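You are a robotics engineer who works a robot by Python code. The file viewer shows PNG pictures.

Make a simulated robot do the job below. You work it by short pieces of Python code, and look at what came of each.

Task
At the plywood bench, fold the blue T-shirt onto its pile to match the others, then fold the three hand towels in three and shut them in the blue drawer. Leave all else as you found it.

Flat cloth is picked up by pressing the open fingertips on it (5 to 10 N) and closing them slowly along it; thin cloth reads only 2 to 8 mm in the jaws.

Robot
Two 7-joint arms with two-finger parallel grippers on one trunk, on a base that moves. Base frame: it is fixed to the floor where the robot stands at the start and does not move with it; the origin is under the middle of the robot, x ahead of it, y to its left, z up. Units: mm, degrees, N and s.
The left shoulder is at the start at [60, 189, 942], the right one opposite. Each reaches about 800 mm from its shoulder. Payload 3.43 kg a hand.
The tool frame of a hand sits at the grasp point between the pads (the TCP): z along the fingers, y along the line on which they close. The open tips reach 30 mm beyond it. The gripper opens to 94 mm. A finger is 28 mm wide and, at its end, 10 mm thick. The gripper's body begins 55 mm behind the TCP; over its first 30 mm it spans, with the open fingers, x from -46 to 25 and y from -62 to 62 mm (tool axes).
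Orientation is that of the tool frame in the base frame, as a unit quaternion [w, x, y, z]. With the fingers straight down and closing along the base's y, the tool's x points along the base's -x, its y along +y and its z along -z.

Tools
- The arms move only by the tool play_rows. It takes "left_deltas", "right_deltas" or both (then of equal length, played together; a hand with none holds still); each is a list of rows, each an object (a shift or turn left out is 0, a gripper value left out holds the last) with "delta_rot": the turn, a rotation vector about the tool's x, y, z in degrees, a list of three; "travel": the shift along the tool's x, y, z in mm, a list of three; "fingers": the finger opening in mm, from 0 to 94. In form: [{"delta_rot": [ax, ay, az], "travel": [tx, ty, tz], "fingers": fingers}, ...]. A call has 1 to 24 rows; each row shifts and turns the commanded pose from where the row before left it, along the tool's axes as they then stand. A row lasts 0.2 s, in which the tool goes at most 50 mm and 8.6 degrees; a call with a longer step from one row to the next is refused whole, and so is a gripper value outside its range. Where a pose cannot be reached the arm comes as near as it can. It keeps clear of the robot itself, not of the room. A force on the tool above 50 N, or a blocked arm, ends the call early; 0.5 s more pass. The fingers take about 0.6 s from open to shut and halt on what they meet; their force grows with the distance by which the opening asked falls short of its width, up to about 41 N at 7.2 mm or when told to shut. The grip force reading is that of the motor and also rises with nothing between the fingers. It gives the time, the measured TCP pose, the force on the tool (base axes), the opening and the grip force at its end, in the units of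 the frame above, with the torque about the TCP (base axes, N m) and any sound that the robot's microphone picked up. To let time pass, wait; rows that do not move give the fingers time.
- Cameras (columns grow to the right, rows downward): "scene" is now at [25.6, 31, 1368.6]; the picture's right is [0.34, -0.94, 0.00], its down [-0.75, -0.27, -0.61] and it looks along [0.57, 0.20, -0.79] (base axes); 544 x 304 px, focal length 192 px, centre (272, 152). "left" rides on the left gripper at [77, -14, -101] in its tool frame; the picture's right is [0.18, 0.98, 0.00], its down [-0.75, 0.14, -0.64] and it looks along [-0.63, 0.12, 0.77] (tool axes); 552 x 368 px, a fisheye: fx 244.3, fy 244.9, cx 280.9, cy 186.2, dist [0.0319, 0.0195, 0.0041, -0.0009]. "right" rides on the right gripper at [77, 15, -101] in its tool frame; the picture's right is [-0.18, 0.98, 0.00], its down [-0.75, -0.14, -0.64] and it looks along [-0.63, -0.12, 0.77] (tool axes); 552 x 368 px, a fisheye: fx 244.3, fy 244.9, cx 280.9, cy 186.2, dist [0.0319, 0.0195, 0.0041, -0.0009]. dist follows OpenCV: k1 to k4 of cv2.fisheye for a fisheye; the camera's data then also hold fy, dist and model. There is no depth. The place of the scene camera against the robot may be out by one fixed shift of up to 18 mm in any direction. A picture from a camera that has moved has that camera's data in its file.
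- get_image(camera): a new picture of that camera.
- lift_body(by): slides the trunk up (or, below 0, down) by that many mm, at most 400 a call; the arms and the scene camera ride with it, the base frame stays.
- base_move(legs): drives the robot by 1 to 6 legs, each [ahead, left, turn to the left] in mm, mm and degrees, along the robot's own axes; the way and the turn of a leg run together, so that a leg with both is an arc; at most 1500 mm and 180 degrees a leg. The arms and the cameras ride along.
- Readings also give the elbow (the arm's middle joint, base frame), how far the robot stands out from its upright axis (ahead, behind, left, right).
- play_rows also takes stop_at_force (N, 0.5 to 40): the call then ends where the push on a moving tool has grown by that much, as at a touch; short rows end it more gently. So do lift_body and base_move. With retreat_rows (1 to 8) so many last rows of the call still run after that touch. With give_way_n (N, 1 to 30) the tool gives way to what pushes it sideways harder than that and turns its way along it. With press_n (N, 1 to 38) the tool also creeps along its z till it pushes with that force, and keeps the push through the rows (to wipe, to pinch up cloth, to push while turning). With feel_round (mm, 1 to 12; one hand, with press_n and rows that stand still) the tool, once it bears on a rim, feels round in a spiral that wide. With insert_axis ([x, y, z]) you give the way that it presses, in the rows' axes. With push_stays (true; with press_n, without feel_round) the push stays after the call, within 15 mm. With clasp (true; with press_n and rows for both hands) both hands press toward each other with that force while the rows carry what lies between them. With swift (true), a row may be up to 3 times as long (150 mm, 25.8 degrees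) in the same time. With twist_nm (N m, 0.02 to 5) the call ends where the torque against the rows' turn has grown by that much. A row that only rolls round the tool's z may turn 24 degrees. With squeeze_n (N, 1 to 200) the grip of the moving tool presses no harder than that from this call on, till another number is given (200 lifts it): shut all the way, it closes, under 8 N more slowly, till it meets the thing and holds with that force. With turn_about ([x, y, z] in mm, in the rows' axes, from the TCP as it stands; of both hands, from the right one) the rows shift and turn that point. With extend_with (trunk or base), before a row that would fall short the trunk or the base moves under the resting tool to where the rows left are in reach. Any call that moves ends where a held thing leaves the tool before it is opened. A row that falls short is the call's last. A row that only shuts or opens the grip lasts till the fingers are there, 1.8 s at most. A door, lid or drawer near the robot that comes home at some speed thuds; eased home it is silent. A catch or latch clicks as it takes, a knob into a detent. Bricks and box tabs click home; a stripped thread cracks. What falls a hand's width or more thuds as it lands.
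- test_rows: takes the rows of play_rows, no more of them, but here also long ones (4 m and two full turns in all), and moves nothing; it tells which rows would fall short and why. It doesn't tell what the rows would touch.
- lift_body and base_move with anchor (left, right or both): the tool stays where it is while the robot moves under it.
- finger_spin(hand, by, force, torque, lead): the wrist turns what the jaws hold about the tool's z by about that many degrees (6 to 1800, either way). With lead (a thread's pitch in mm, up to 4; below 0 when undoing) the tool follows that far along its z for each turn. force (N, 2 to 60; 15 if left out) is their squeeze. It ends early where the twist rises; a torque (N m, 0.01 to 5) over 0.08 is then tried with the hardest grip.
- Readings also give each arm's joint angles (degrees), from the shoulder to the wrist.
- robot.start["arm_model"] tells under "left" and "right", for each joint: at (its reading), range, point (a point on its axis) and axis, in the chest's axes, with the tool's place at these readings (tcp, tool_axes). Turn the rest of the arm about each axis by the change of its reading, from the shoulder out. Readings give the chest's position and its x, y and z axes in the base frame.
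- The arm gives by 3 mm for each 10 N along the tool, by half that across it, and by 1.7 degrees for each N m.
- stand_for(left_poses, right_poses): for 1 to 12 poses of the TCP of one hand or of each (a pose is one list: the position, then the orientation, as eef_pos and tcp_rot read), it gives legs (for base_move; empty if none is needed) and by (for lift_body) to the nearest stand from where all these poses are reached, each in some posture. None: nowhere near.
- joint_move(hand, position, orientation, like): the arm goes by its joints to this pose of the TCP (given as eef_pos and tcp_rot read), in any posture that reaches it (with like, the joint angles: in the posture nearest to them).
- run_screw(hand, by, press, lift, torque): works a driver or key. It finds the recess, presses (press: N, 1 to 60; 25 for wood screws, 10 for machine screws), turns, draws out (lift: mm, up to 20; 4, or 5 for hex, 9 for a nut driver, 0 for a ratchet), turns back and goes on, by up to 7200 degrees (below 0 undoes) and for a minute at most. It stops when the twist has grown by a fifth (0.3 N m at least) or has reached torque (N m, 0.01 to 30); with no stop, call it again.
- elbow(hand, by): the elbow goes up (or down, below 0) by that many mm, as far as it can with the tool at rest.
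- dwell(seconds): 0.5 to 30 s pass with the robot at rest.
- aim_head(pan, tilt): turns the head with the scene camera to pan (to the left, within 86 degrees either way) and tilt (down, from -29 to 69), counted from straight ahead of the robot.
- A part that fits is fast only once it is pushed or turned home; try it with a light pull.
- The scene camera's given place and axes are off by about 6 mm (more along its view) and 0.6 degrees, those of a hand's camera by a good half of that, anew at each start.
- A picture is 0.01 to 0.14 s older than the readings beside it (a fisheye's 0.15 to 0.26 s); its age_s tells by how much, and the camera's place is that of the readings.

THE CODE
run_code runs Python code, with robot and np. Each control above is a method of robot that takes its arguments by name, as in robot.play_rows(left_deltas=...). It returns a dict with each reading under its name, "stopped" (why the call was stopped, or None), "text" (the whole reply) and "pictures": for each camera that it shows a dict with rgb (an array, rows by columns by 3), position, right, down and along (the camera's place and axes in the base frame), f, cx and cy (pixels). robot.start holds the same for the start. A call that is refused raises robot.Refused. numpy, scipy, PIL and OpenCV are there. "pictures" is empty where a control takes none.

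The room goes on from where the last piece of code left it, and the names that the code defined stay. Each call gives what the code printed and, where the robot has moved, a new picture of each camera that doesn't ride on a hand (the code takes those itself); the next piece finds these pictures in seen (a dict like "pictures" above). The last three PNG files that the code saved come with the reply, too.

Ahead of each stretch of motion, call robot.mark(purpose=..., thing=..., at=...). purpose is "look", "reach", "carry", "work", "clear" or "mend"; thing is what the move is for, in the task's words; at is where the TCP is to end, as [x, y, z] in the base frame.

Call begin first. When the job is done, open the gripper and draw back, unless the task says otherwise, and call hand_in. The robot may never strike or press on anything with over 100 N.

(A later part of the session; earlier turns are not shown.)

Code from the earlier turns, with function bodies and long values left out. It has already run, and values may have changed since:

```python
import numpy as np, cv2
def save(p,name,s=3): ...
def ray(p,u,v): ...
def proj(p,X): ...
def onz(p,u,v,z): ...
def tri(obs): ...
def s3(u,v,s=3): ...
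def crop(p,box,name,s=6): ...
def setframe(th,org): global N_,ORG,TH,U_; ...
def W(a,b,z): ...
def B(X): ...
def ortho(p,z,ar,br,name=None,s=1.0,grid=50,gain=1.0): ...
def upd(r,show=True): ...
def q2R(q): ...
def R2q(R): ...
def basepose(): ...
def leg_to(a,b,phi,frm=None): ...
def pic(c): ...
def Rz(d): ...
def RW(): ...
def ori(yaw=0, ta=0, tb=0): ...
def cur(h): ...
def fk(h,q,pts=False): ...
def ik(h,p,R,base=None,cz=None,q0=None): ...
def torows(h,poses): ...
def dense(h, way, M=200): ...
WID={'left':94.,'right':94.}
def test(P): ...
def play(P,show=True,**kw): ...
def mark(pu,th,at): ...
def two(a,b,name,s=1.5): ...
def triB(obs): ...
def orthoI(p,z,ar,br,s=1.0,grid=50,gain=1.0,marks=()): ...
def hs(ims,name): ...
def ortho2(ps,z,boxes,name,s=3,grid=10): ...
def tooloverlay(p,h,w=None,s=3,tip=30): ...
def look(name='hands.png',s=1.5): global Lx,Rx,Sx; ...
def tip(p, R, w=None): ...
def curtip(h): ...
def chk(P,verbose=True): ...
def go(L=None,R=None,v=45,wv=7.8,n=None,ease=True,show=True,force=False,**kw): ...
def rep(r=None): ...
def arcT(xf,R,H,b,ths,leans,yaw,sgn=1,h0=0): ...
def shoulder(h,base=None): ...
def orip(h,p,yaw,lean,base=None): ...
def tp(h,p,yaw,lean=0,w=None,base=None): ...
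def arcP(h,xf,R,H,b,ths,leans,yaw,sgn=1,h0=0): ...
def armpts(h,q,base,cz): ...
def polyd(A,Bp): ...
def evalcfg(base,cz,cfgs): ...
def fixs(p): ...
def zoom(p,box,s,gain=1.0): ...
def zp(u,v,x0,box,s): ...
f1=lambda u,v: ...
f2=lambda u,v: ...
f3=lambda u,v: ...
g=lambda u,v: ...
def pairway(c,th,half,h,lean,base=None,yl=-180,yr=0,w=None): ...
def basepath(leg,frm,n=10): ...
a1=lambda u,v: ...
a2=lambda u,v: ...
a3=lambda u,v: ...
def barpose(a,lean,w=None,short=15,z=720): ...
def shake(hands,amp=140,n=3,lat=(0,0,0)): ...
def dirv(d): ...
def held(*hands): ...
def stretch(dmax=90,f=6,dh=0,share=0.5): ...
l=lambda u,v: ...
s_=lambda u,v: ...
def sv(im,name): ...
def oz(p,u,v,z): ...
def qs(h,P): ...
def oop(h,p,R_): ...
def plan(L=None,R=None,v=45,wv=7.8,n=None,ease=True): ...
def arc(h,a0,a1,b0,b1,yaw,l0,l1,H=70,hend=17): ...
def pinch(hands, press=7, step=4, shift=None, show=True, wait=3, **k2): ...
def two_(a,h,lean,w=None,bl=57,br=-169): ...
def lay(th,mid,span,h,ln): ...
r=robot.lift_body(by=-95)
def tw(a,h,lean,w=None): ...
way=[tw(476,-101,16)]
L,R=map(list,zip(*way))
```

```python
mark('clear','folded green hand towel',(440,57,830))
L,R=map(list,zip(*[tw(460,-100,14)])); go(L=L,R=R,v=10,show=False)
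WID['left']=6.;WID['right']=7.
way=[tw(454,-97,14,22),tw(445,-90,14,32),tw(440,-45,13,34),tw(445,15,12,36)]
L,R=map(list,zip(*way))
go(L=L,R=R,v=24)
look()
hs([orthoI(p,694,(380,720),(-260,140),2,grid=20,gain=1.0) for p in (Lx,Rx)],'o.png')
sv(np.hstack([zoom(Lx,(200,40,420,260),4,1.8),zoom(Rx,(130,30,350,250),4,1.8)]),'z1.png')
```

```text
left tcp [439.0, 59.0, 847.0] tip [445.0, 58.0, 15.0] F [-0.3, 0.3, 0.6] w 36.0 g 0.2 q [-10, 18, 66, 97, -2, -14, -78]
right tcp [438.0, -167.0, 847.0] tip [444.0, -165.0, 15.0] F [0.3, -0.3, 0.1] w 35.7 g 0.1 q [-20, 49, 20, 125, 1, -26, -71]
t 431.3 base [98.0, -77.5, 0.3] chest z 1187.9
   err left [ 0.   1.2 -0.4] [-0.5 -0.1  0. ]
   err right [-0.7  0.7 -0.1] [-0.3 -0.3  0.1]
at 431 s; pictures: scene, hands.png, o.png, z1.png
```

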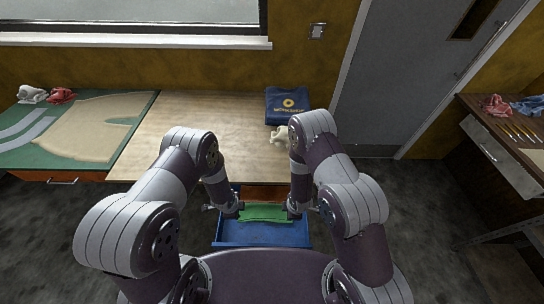

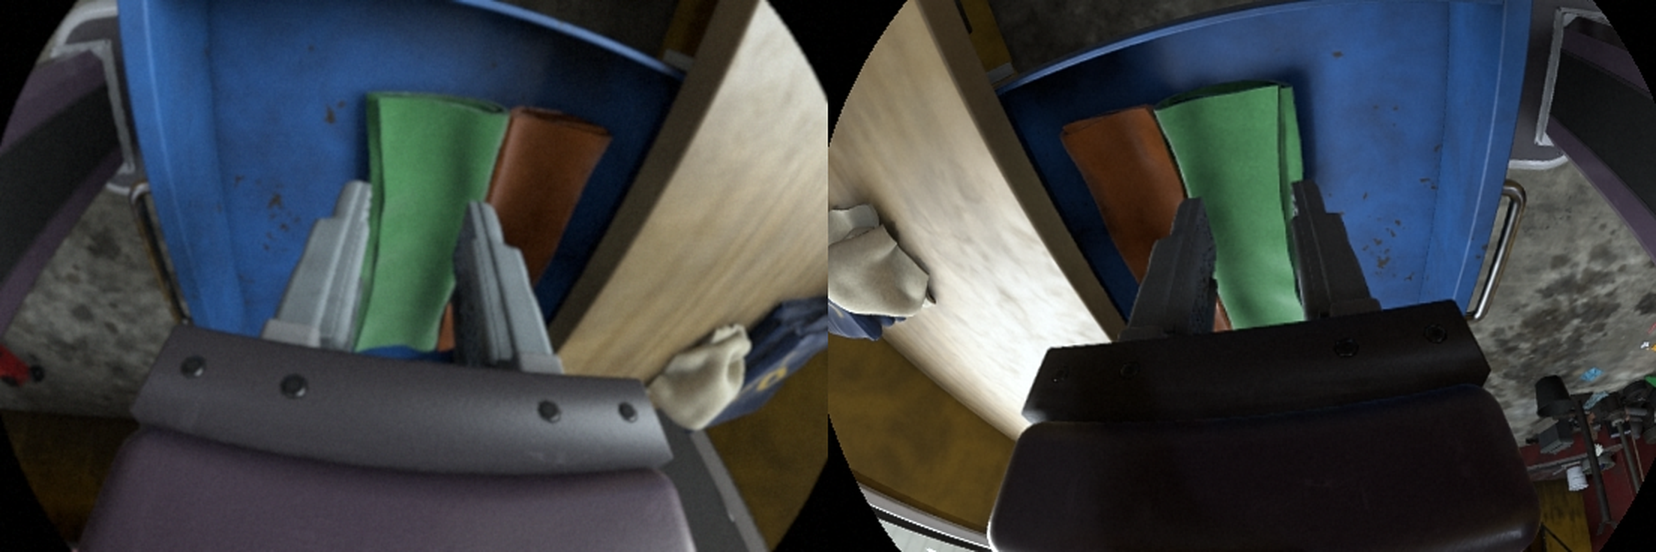

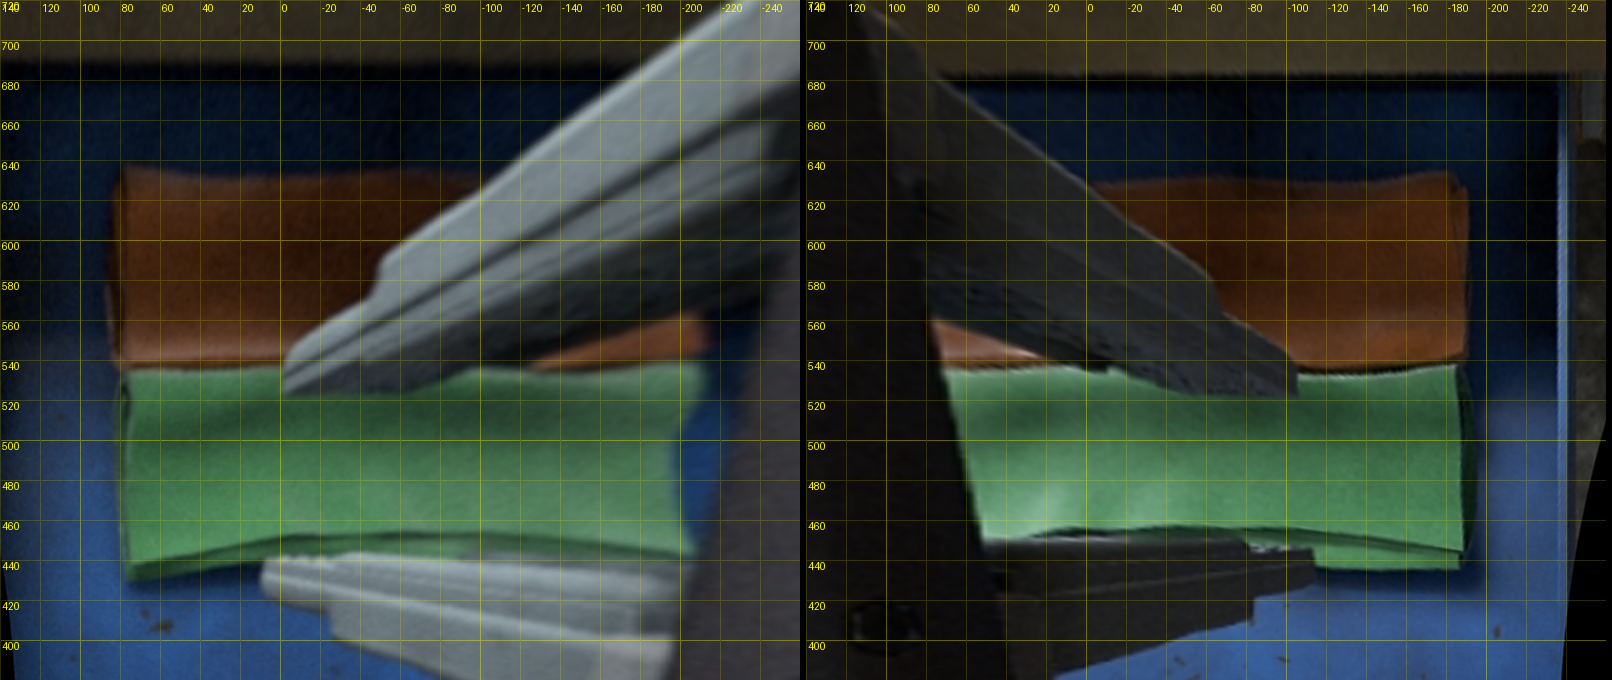

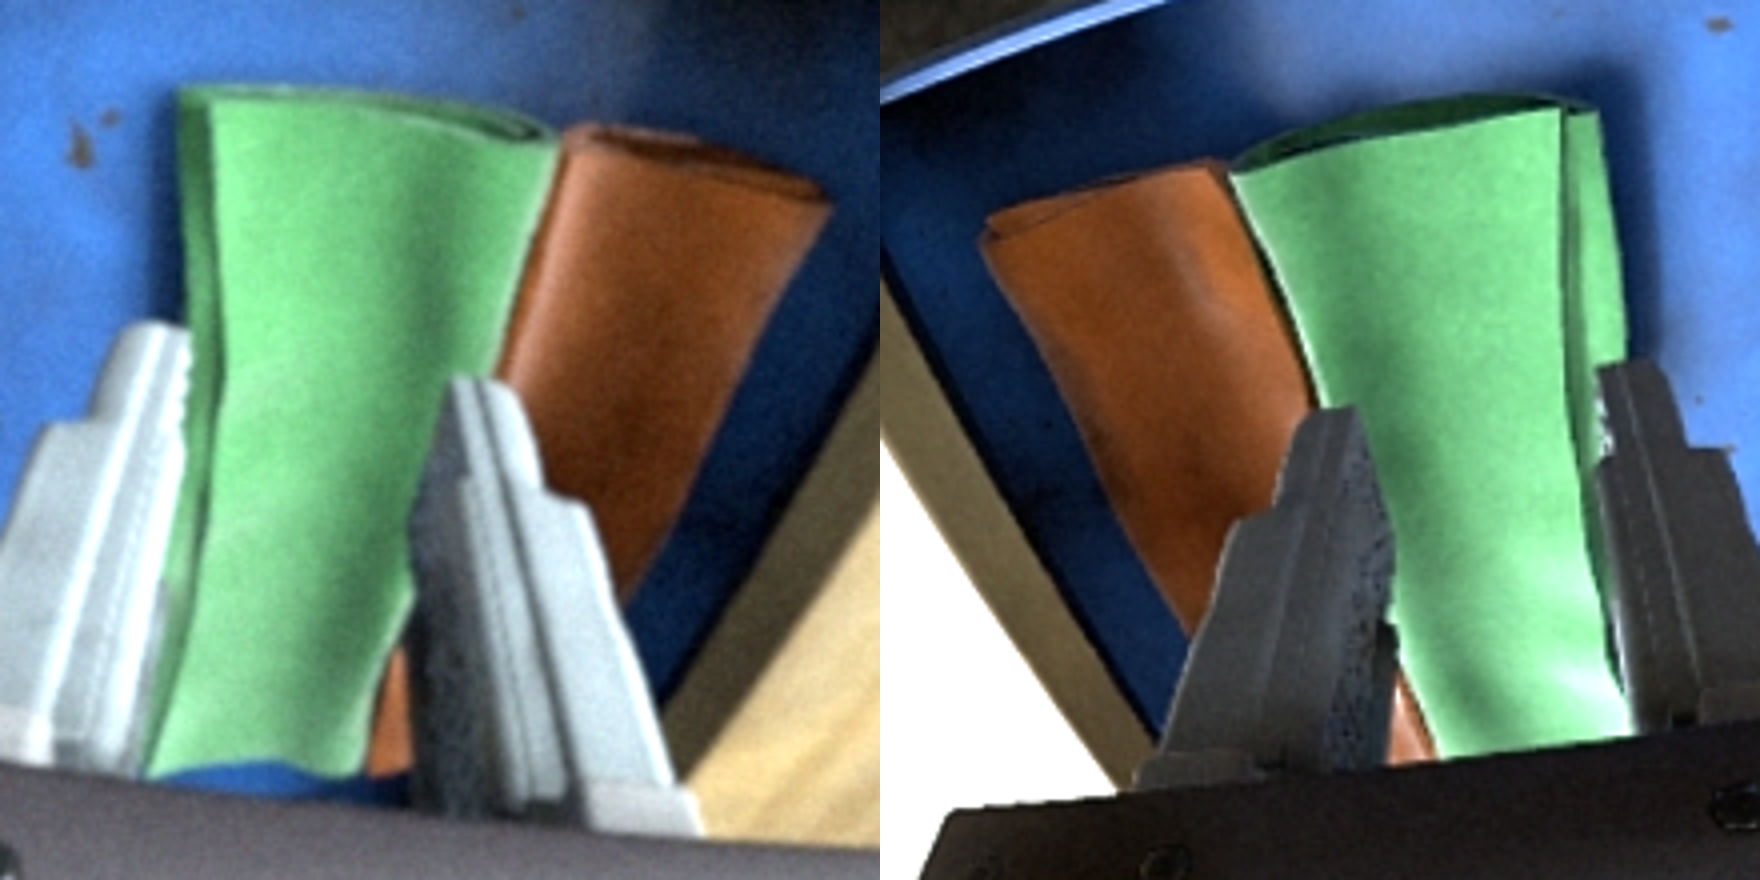

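```python
mark('reach','white hand towel',(800,-230,990))
way=[two_(490,100,10,38,bl=50,br=-175),two_(555,165,8,40,bl=35,br=-180)]
L,R=map(list,zip(*way))
go(L=L,R=R,v=42,show=False)
r=robot.base_move(legs=[leg_to(345,-140,0)]); upd(r)
look()
sv(zoom(Sx,(215,140,315,215),13,1.2),'z2.png')
```

```text
left tcp [798.0, -28.0, 997.0] tip [802.0, -29.0, 165.0] F [-0.5, 0.4, 0.6] w 38.9 g 0.1 q [-12, 13, 43, 90, -1, 26, -78]
right tcp [800.0, -243.0, 997.0] tip [804.0, -242.0, 164.0] F [0.3, -0.2, 0.5] w 38.6 g 0.0 q [-12, 35, 2, 115, 1, 20, -78]
t 436.9 base [349.1, -141.4, 0.4] chest z 1188.1
at 437 s; pictures: scene, hands.png, z2.png
```

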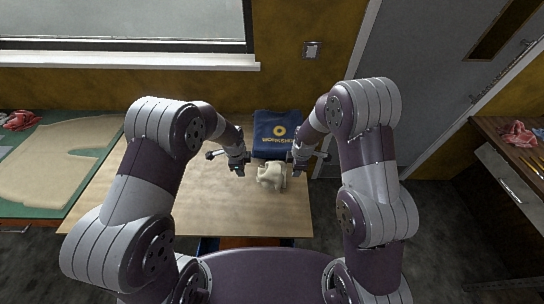

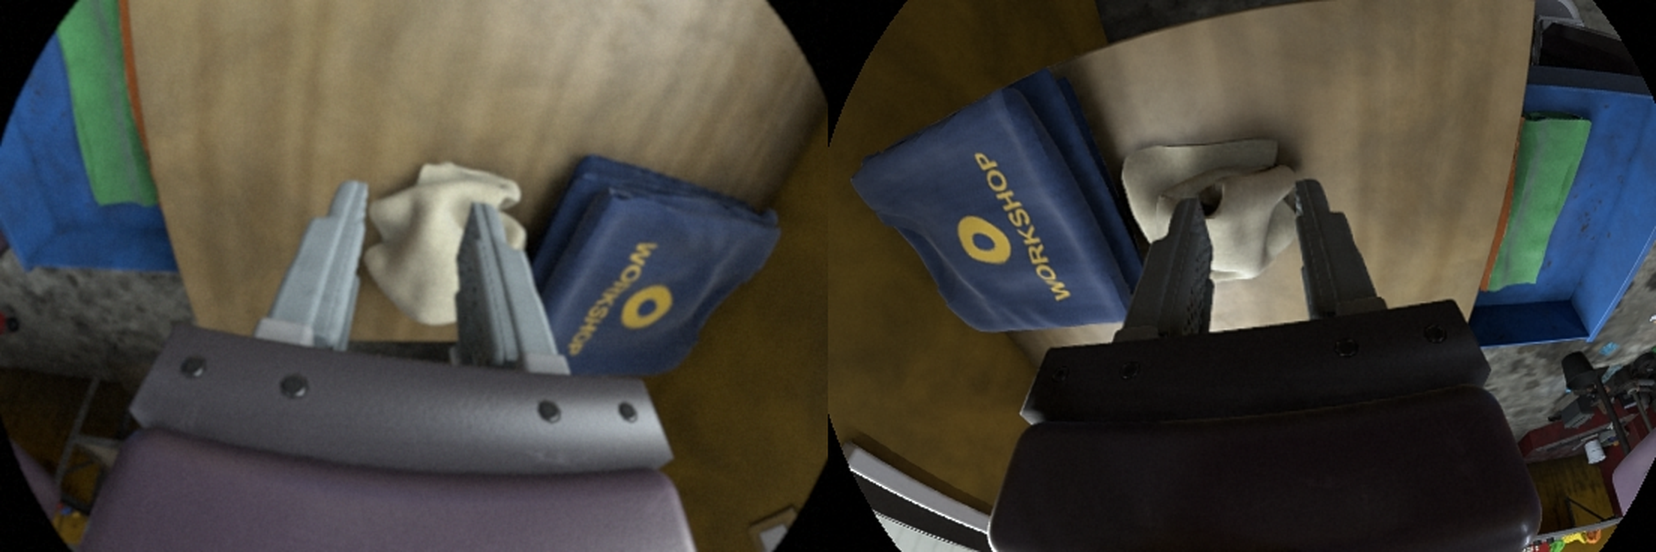

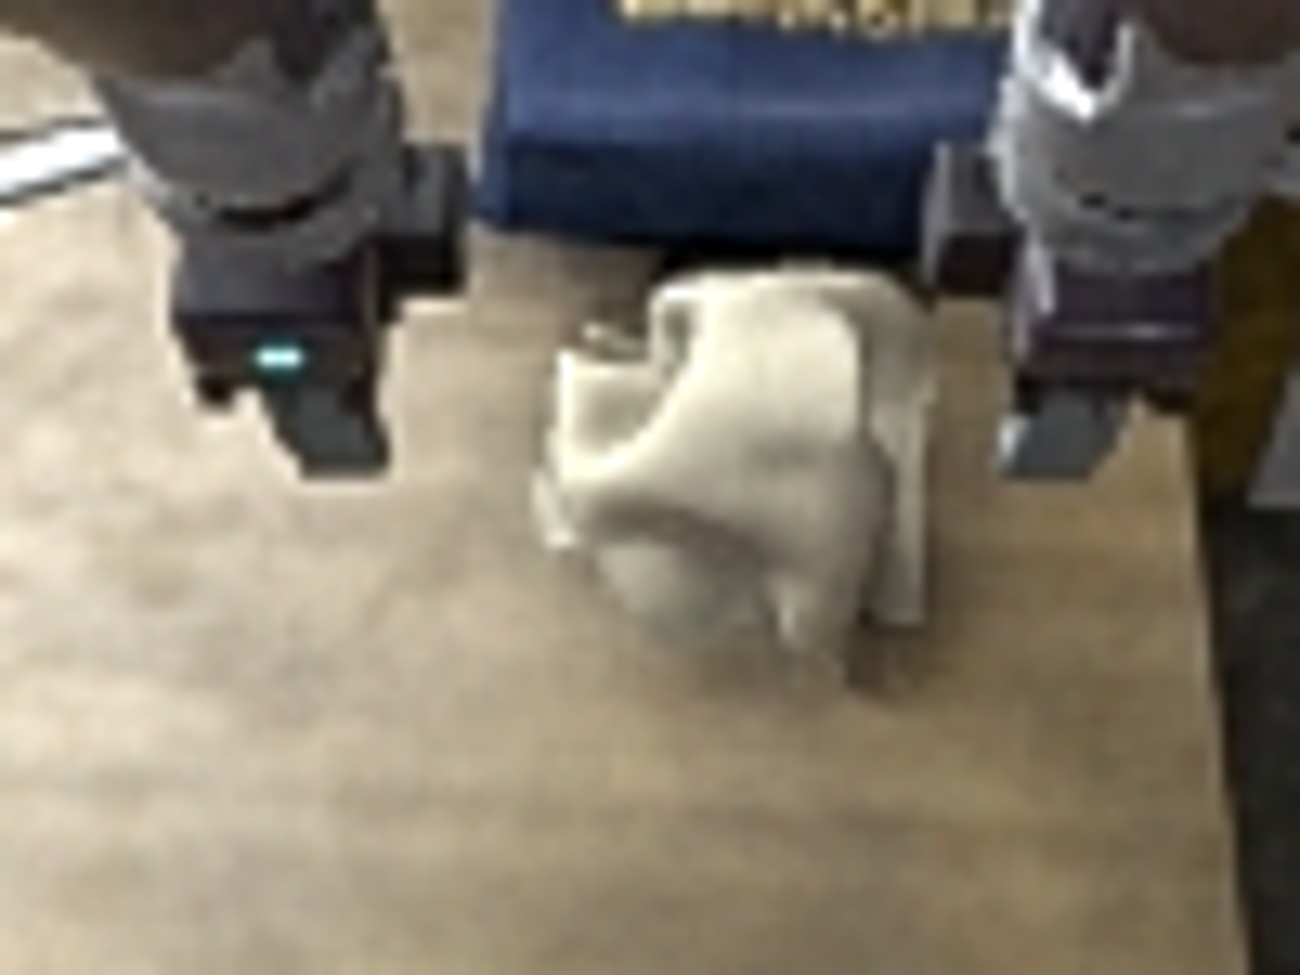

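```python
look()
bl=(230,90,370,230); br=(180,75,330,205); bs=(215,140)
sv(zoom(Lx,bl,8,1.2),'z1.png'); sv(zoom(Rx,br,8,1.4),'z2.png')
print('right corner',triB([(Rx,(1277-828)/1.5,140/1.5),(Sx,*zp(922,622,0,bs,13))]))
print('left tip',triB([(Lx,424/1.5,164/1.5),(Sx,*zp(548,545,0,bs,13))]))
```

```text
right corner (array([ 802.6, -221.9,  817.4]), [3.3, 3.3])
left tip (array([844.1, -84.7, 783.1]), [4.0, 4.0])
at 437 s; pictures: hands.png, z1.png, z2.png
```

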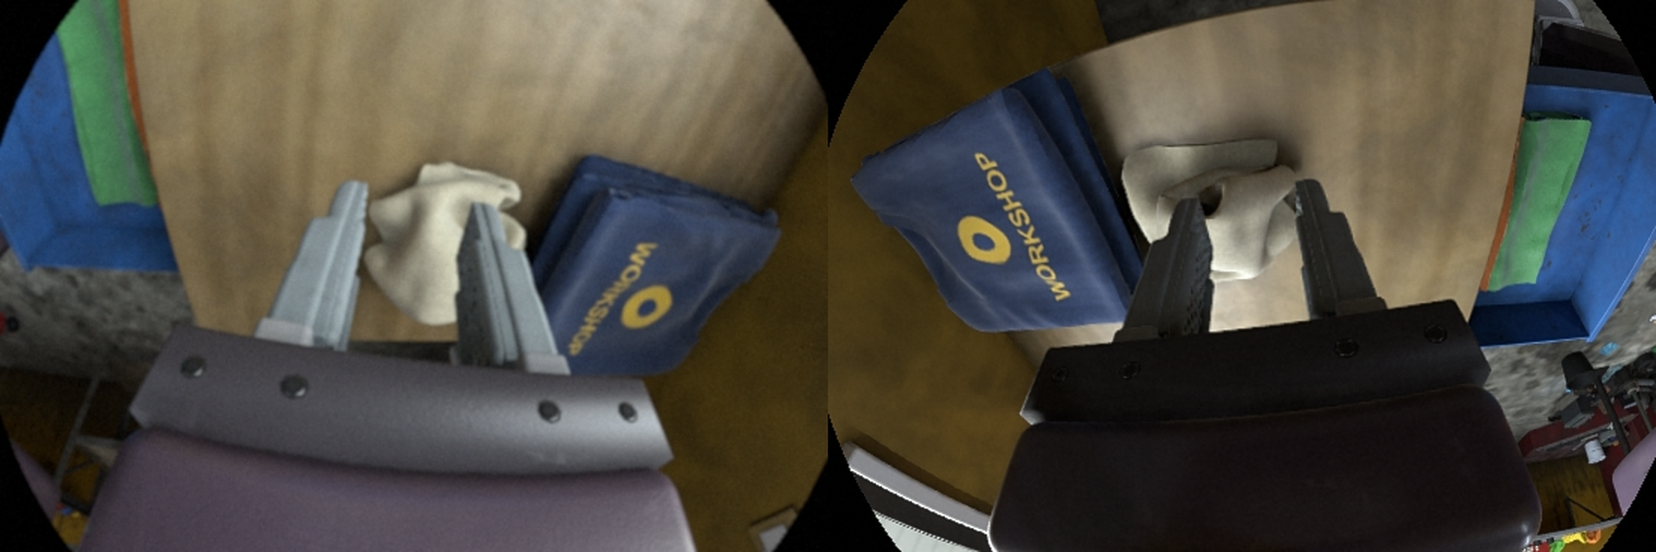

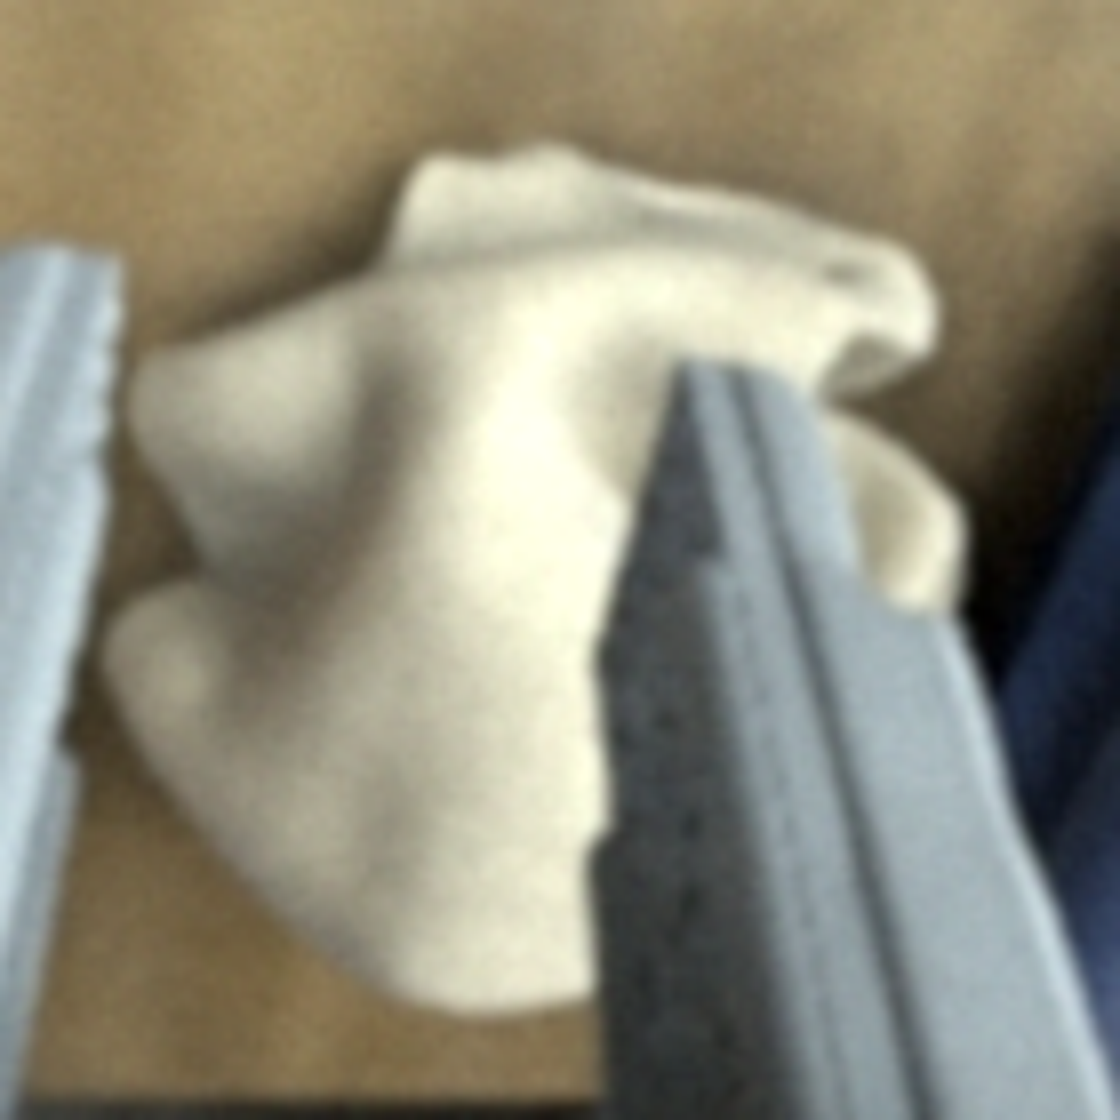

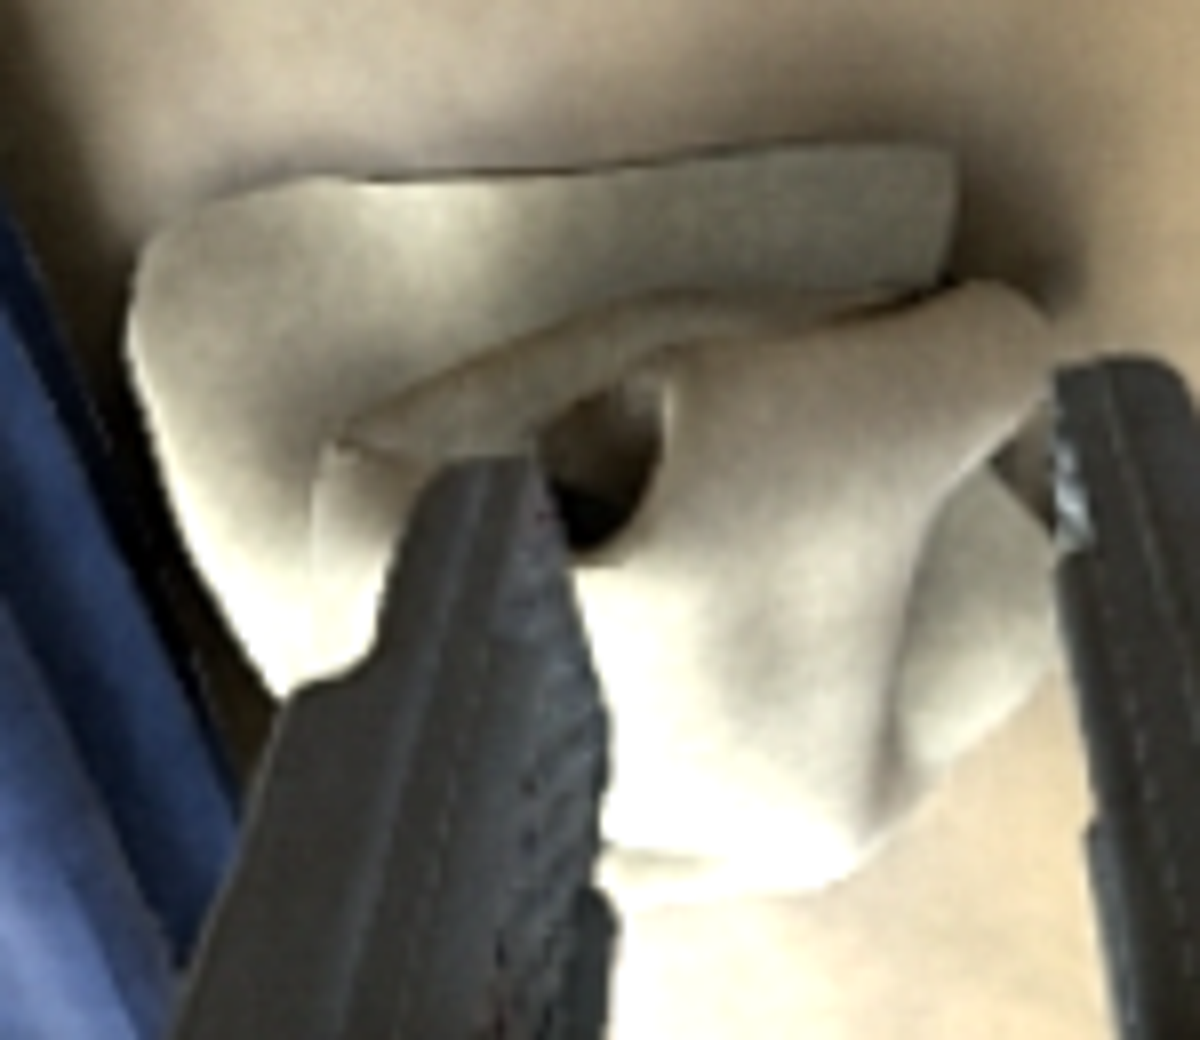

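```python
mark('reach','corners of the white hand towel',(806,-210,842))
go(L=[tp('left',(818,-42,62),-90,3,36)],R=[tp('right',(800,-218,62),90,3,34)],v=30)
look()
bl=(220,70,400,240); br=(150,70,330,240)
sv(np.hstack([zoom(Lx,bl,5,1.1),zoom(Rx,br,5,1.3)]),'z1.png')
hs([orthoI(Lx,805,(760,960),(-160,-20),4,grid=20),orthoI(Rx,805,(760,960),(-280,-140),4,grid=20)],'o.png')
```

```text
left tcp [816.0, -42.0, 895.0] tip [818.0, -42.0, 62.0] F [-0.2, 0.2, 0.9] w 36.0 g 0.1 q [-13, 34, 43, 76, 0, 24, -78]
right tcp [798.0, -219.0, 895.0] tip [800.0, -218.0, 62.0] F [0.3, -0.1, 0.1] w 35.7 g 0.1 q [-15, 50, 7, 105, 1, 14, -75]
t 438.3 base [349.0, -141.4, 0.4] chest z 1188.1
   err left [ 0.   0.  -0.1] [-0.  -0.1 -0.1]
   err right [-0.6 -0.1 -0.2] [ 0.3 -0.3  0.1]
at 438 s; pictures: scene, hands.png, z1.png, o.png
```

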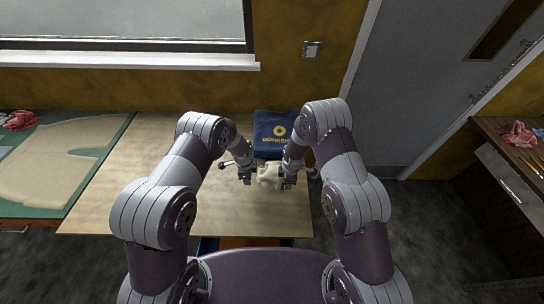

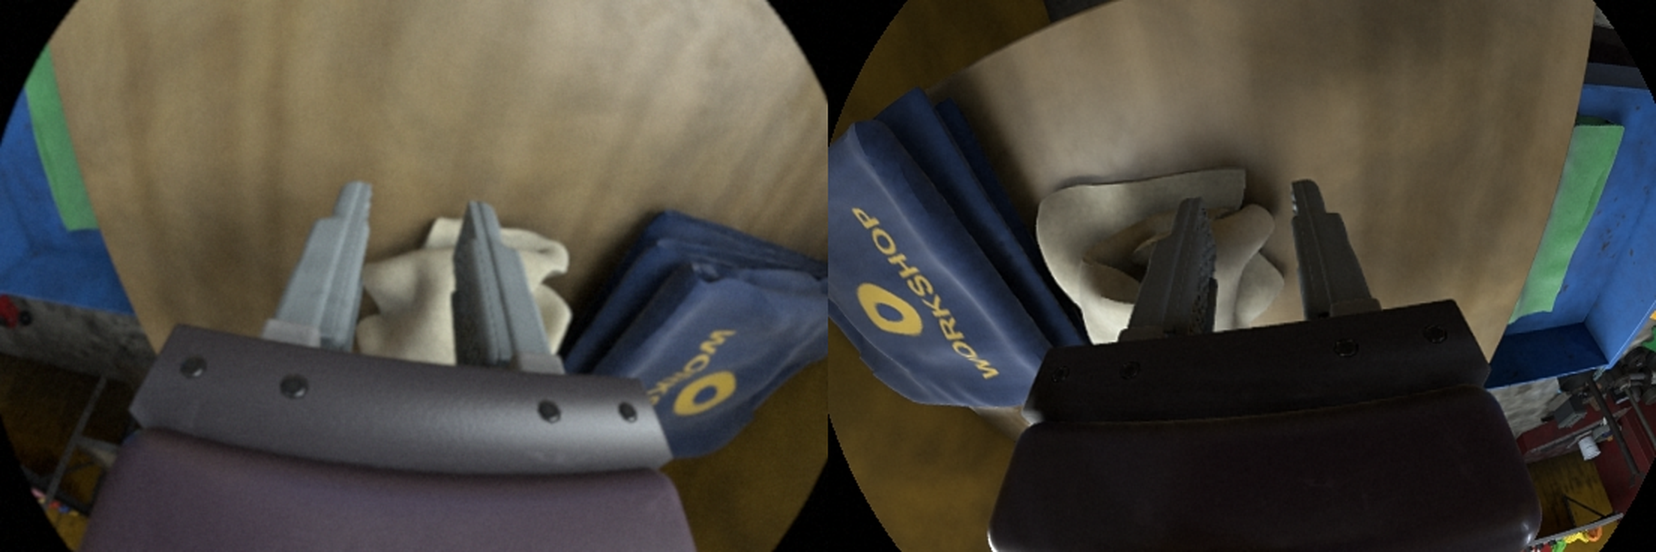

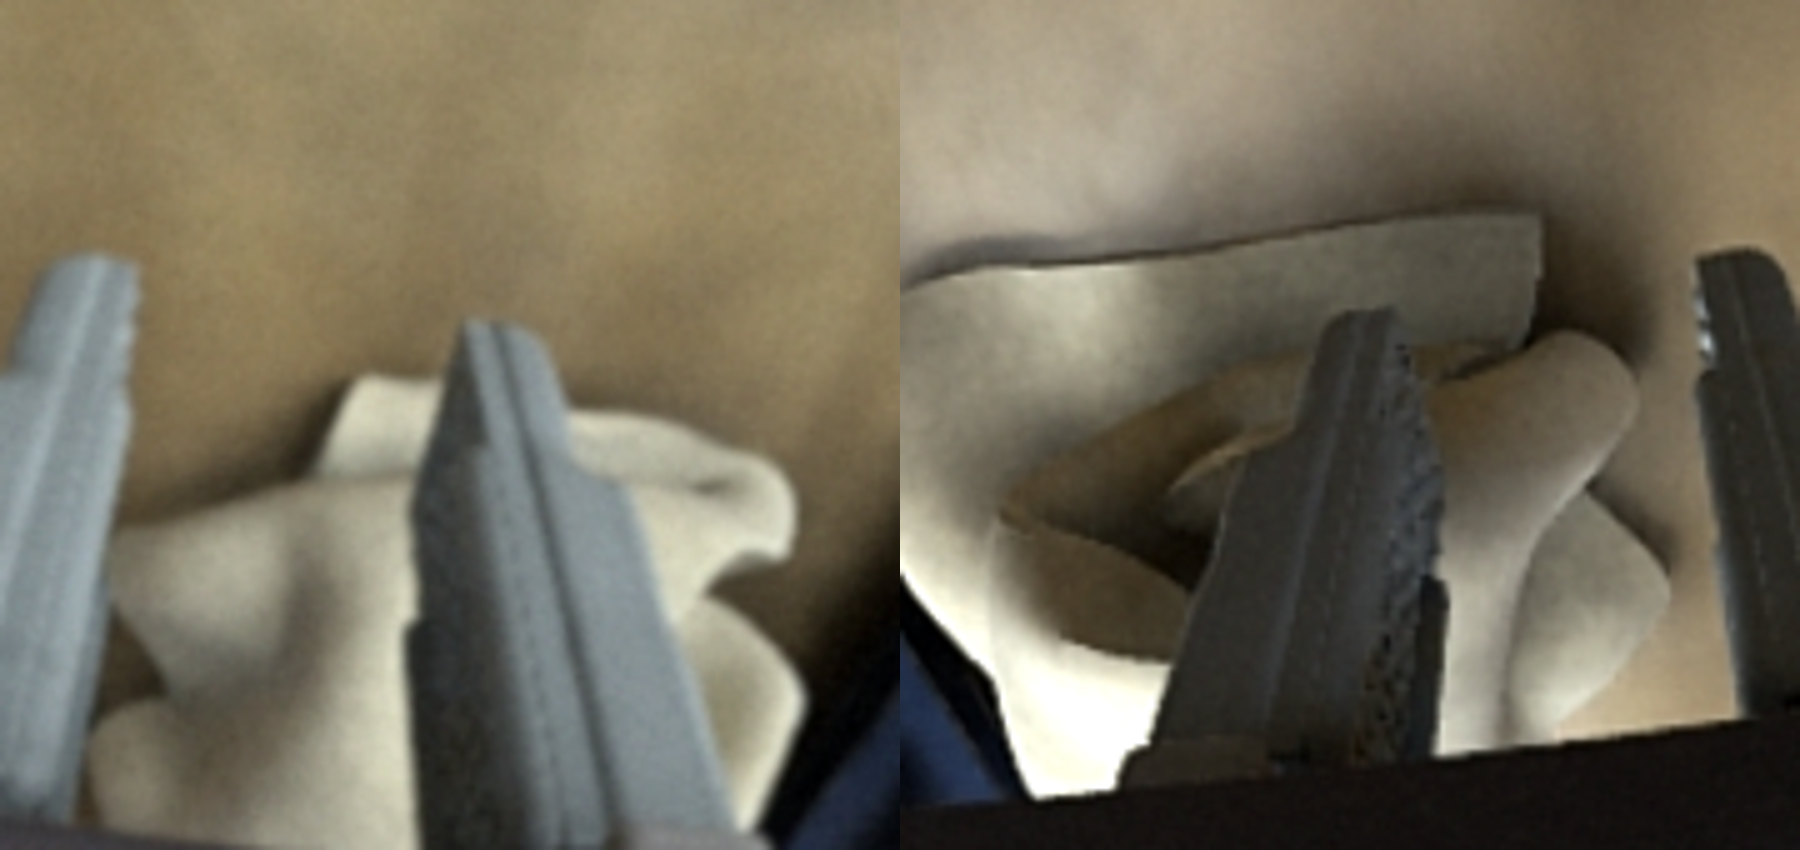

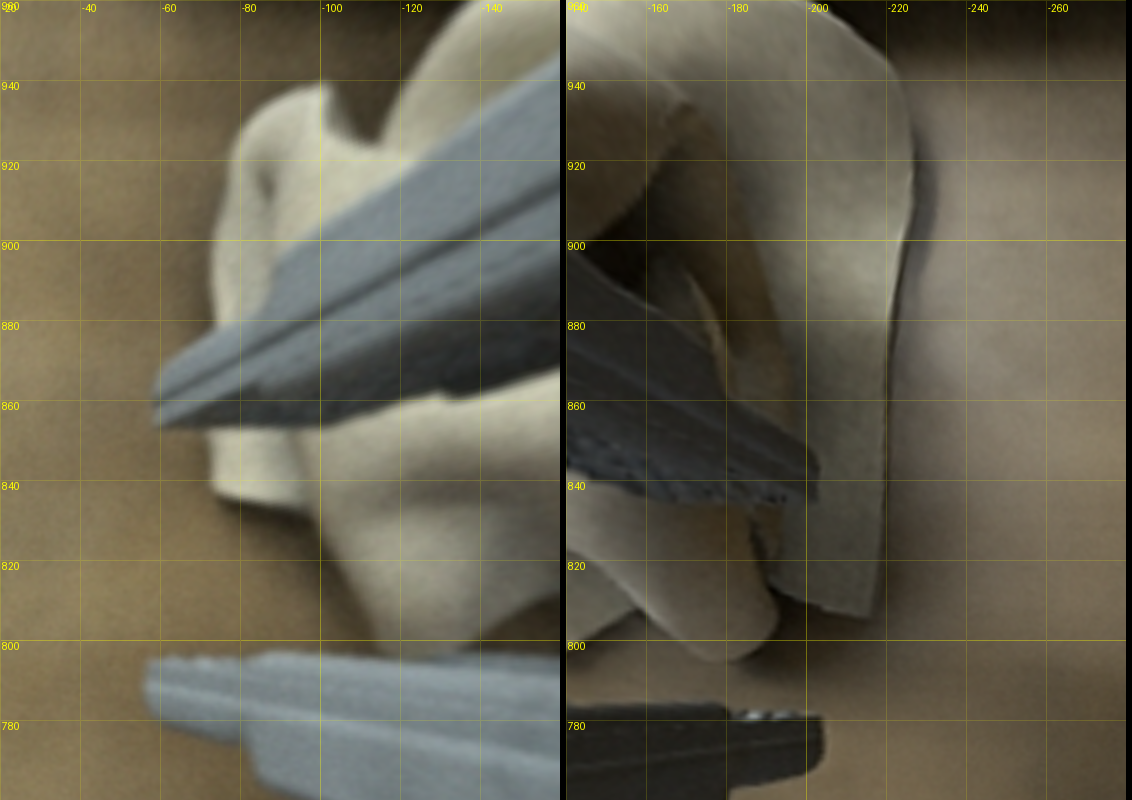

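```python
go(L=[tp('left',(828,-70,35),-90,5,40),tp('left',(838,-79,12),-90,6,40)],R=[tp('right',(807,-213,35),90,2,36),tp('right',(810,-210,10),90,1.5,36)],v=24,show=False)
mark('work','white hand towel, spread it',(740,-260,1000))
r=pinch(['left','right'],press=7,shift={'left':(10,0,1),'right':(10,0,0)},wait=4,squeeze_n=35)
look()
sv(np.hstack([zoom(Lx,bl,5,1.1),zoom(Rx,br,5,1.3)]),'z1.png')
```

```text
left tcp [845.0, -79.0, 836.0] tip [848.0, -80.0, 3.0] F [-2.0, 0.5, 5.5] w 2.6 g 41.2 q [-17, 48, 40, 64, 0, 21, -73]
right tcp [820.0, -210.0, 834.0] tip [820.0, -210.0, 1.0] F [-2.1, -0.2, 7.7] w 0.0 g 1.1 q [-16, 63, 6, 92, 0, 17, -74]
t 442.7 base [349.0, -141.4, 0.4] chest z 1188.3
at 443 s; pictures: scene, hands.png, z1.png
```

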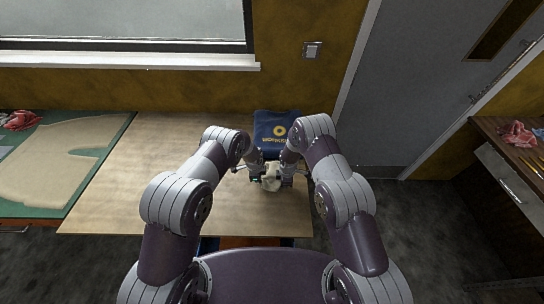

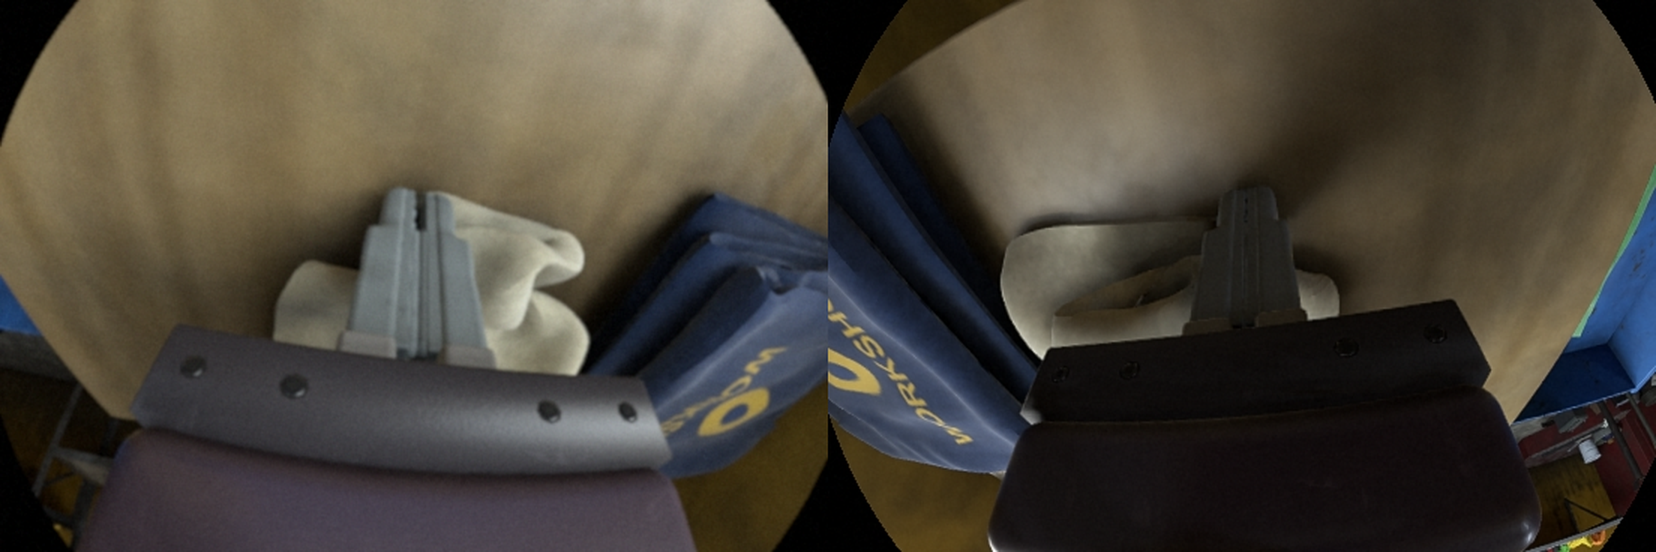

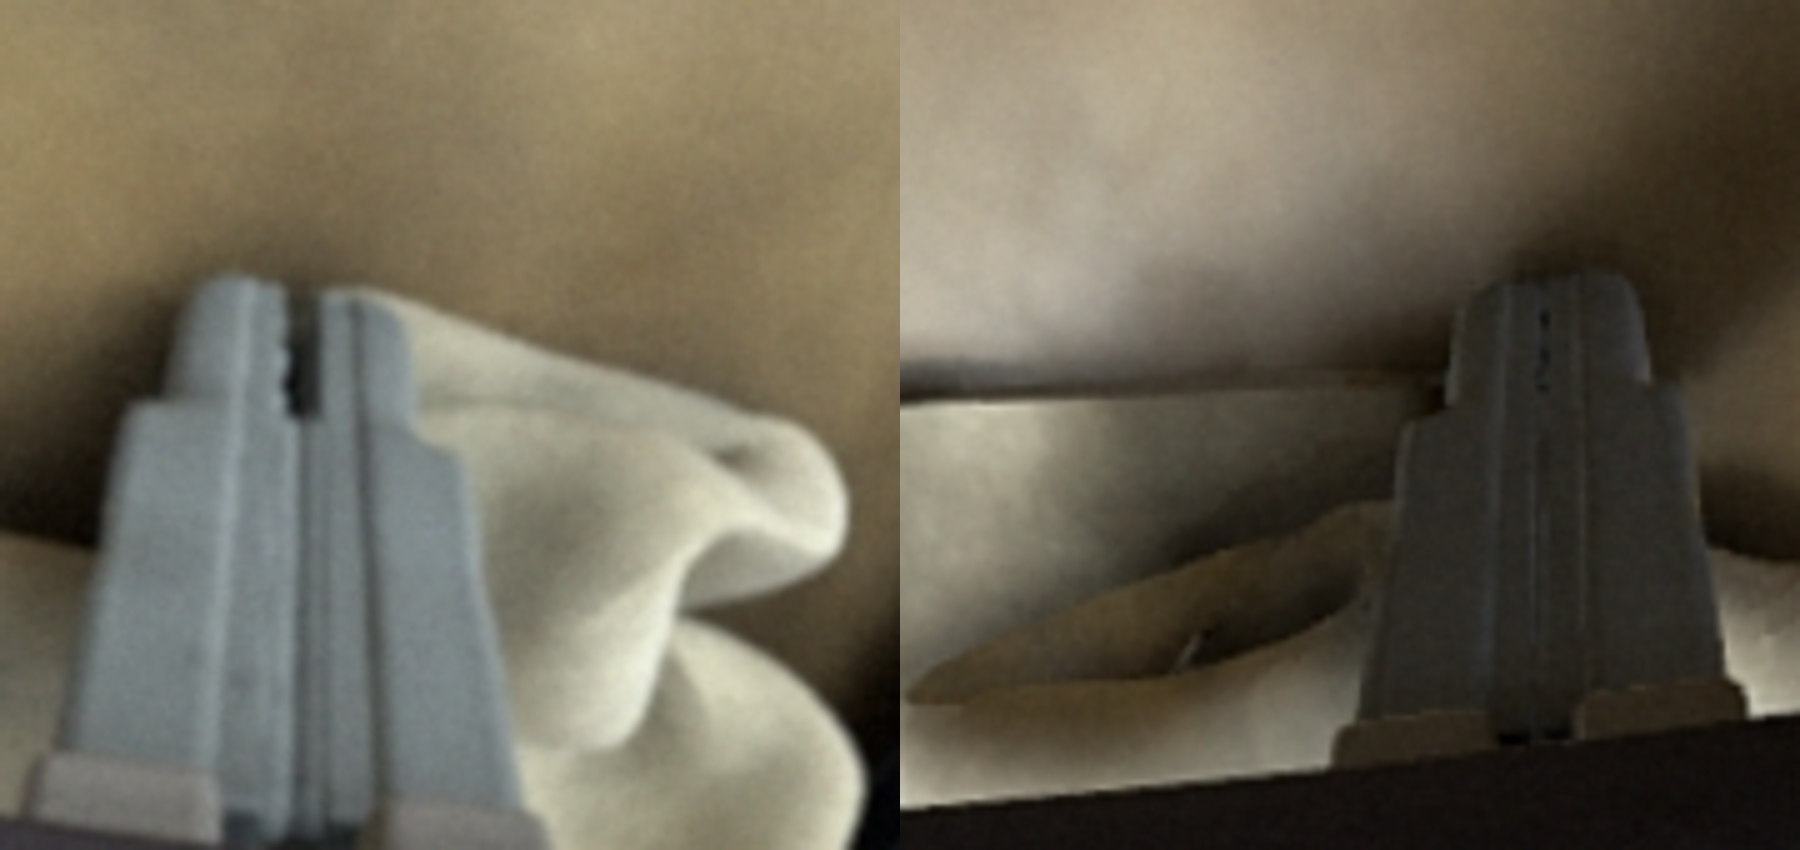

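```python
mark('mend','right corner of the white hand towel',(808,-200,840))
go(R=[tp('right',(818,-218,15),90,1.5,14),tp('right',(806,-226,42),90,1.5,38)],v=18)
look()
hs([zoom(Rx,br,5,1.5),orthoI(Rx,803,(760,960),(-280,-140),4,grid=20)],'o.png')
sv(zoom(Sx,(230,150,315,215),13,1.2),'z2.png')
```

```text
left tcp [846.0, -79.0, 835.0] tip [849.0, -80.0, 3.0] F [-1.2, -0.6, 5.5] w 2.6 g 41.1 q [-17, 48, 40, 64, 0, 21, -74]
right tcp [805.0, -226.0, 873.0] tip [806.0, -226.0, 40.0] F [0.2, -0.2, 0.4] w 38.0 g 0.1 q [-14, 54, 7, 101, -1, 16, -74]
t 443.9 base [349.0, -141.4, 0.4] chest z 1188.1
   err right [-0.3  0.3 -1.6] [-0.1 -0.3 -0.2]
at 444 s; pictures: scene, hands.png, o.png, z2.png
```

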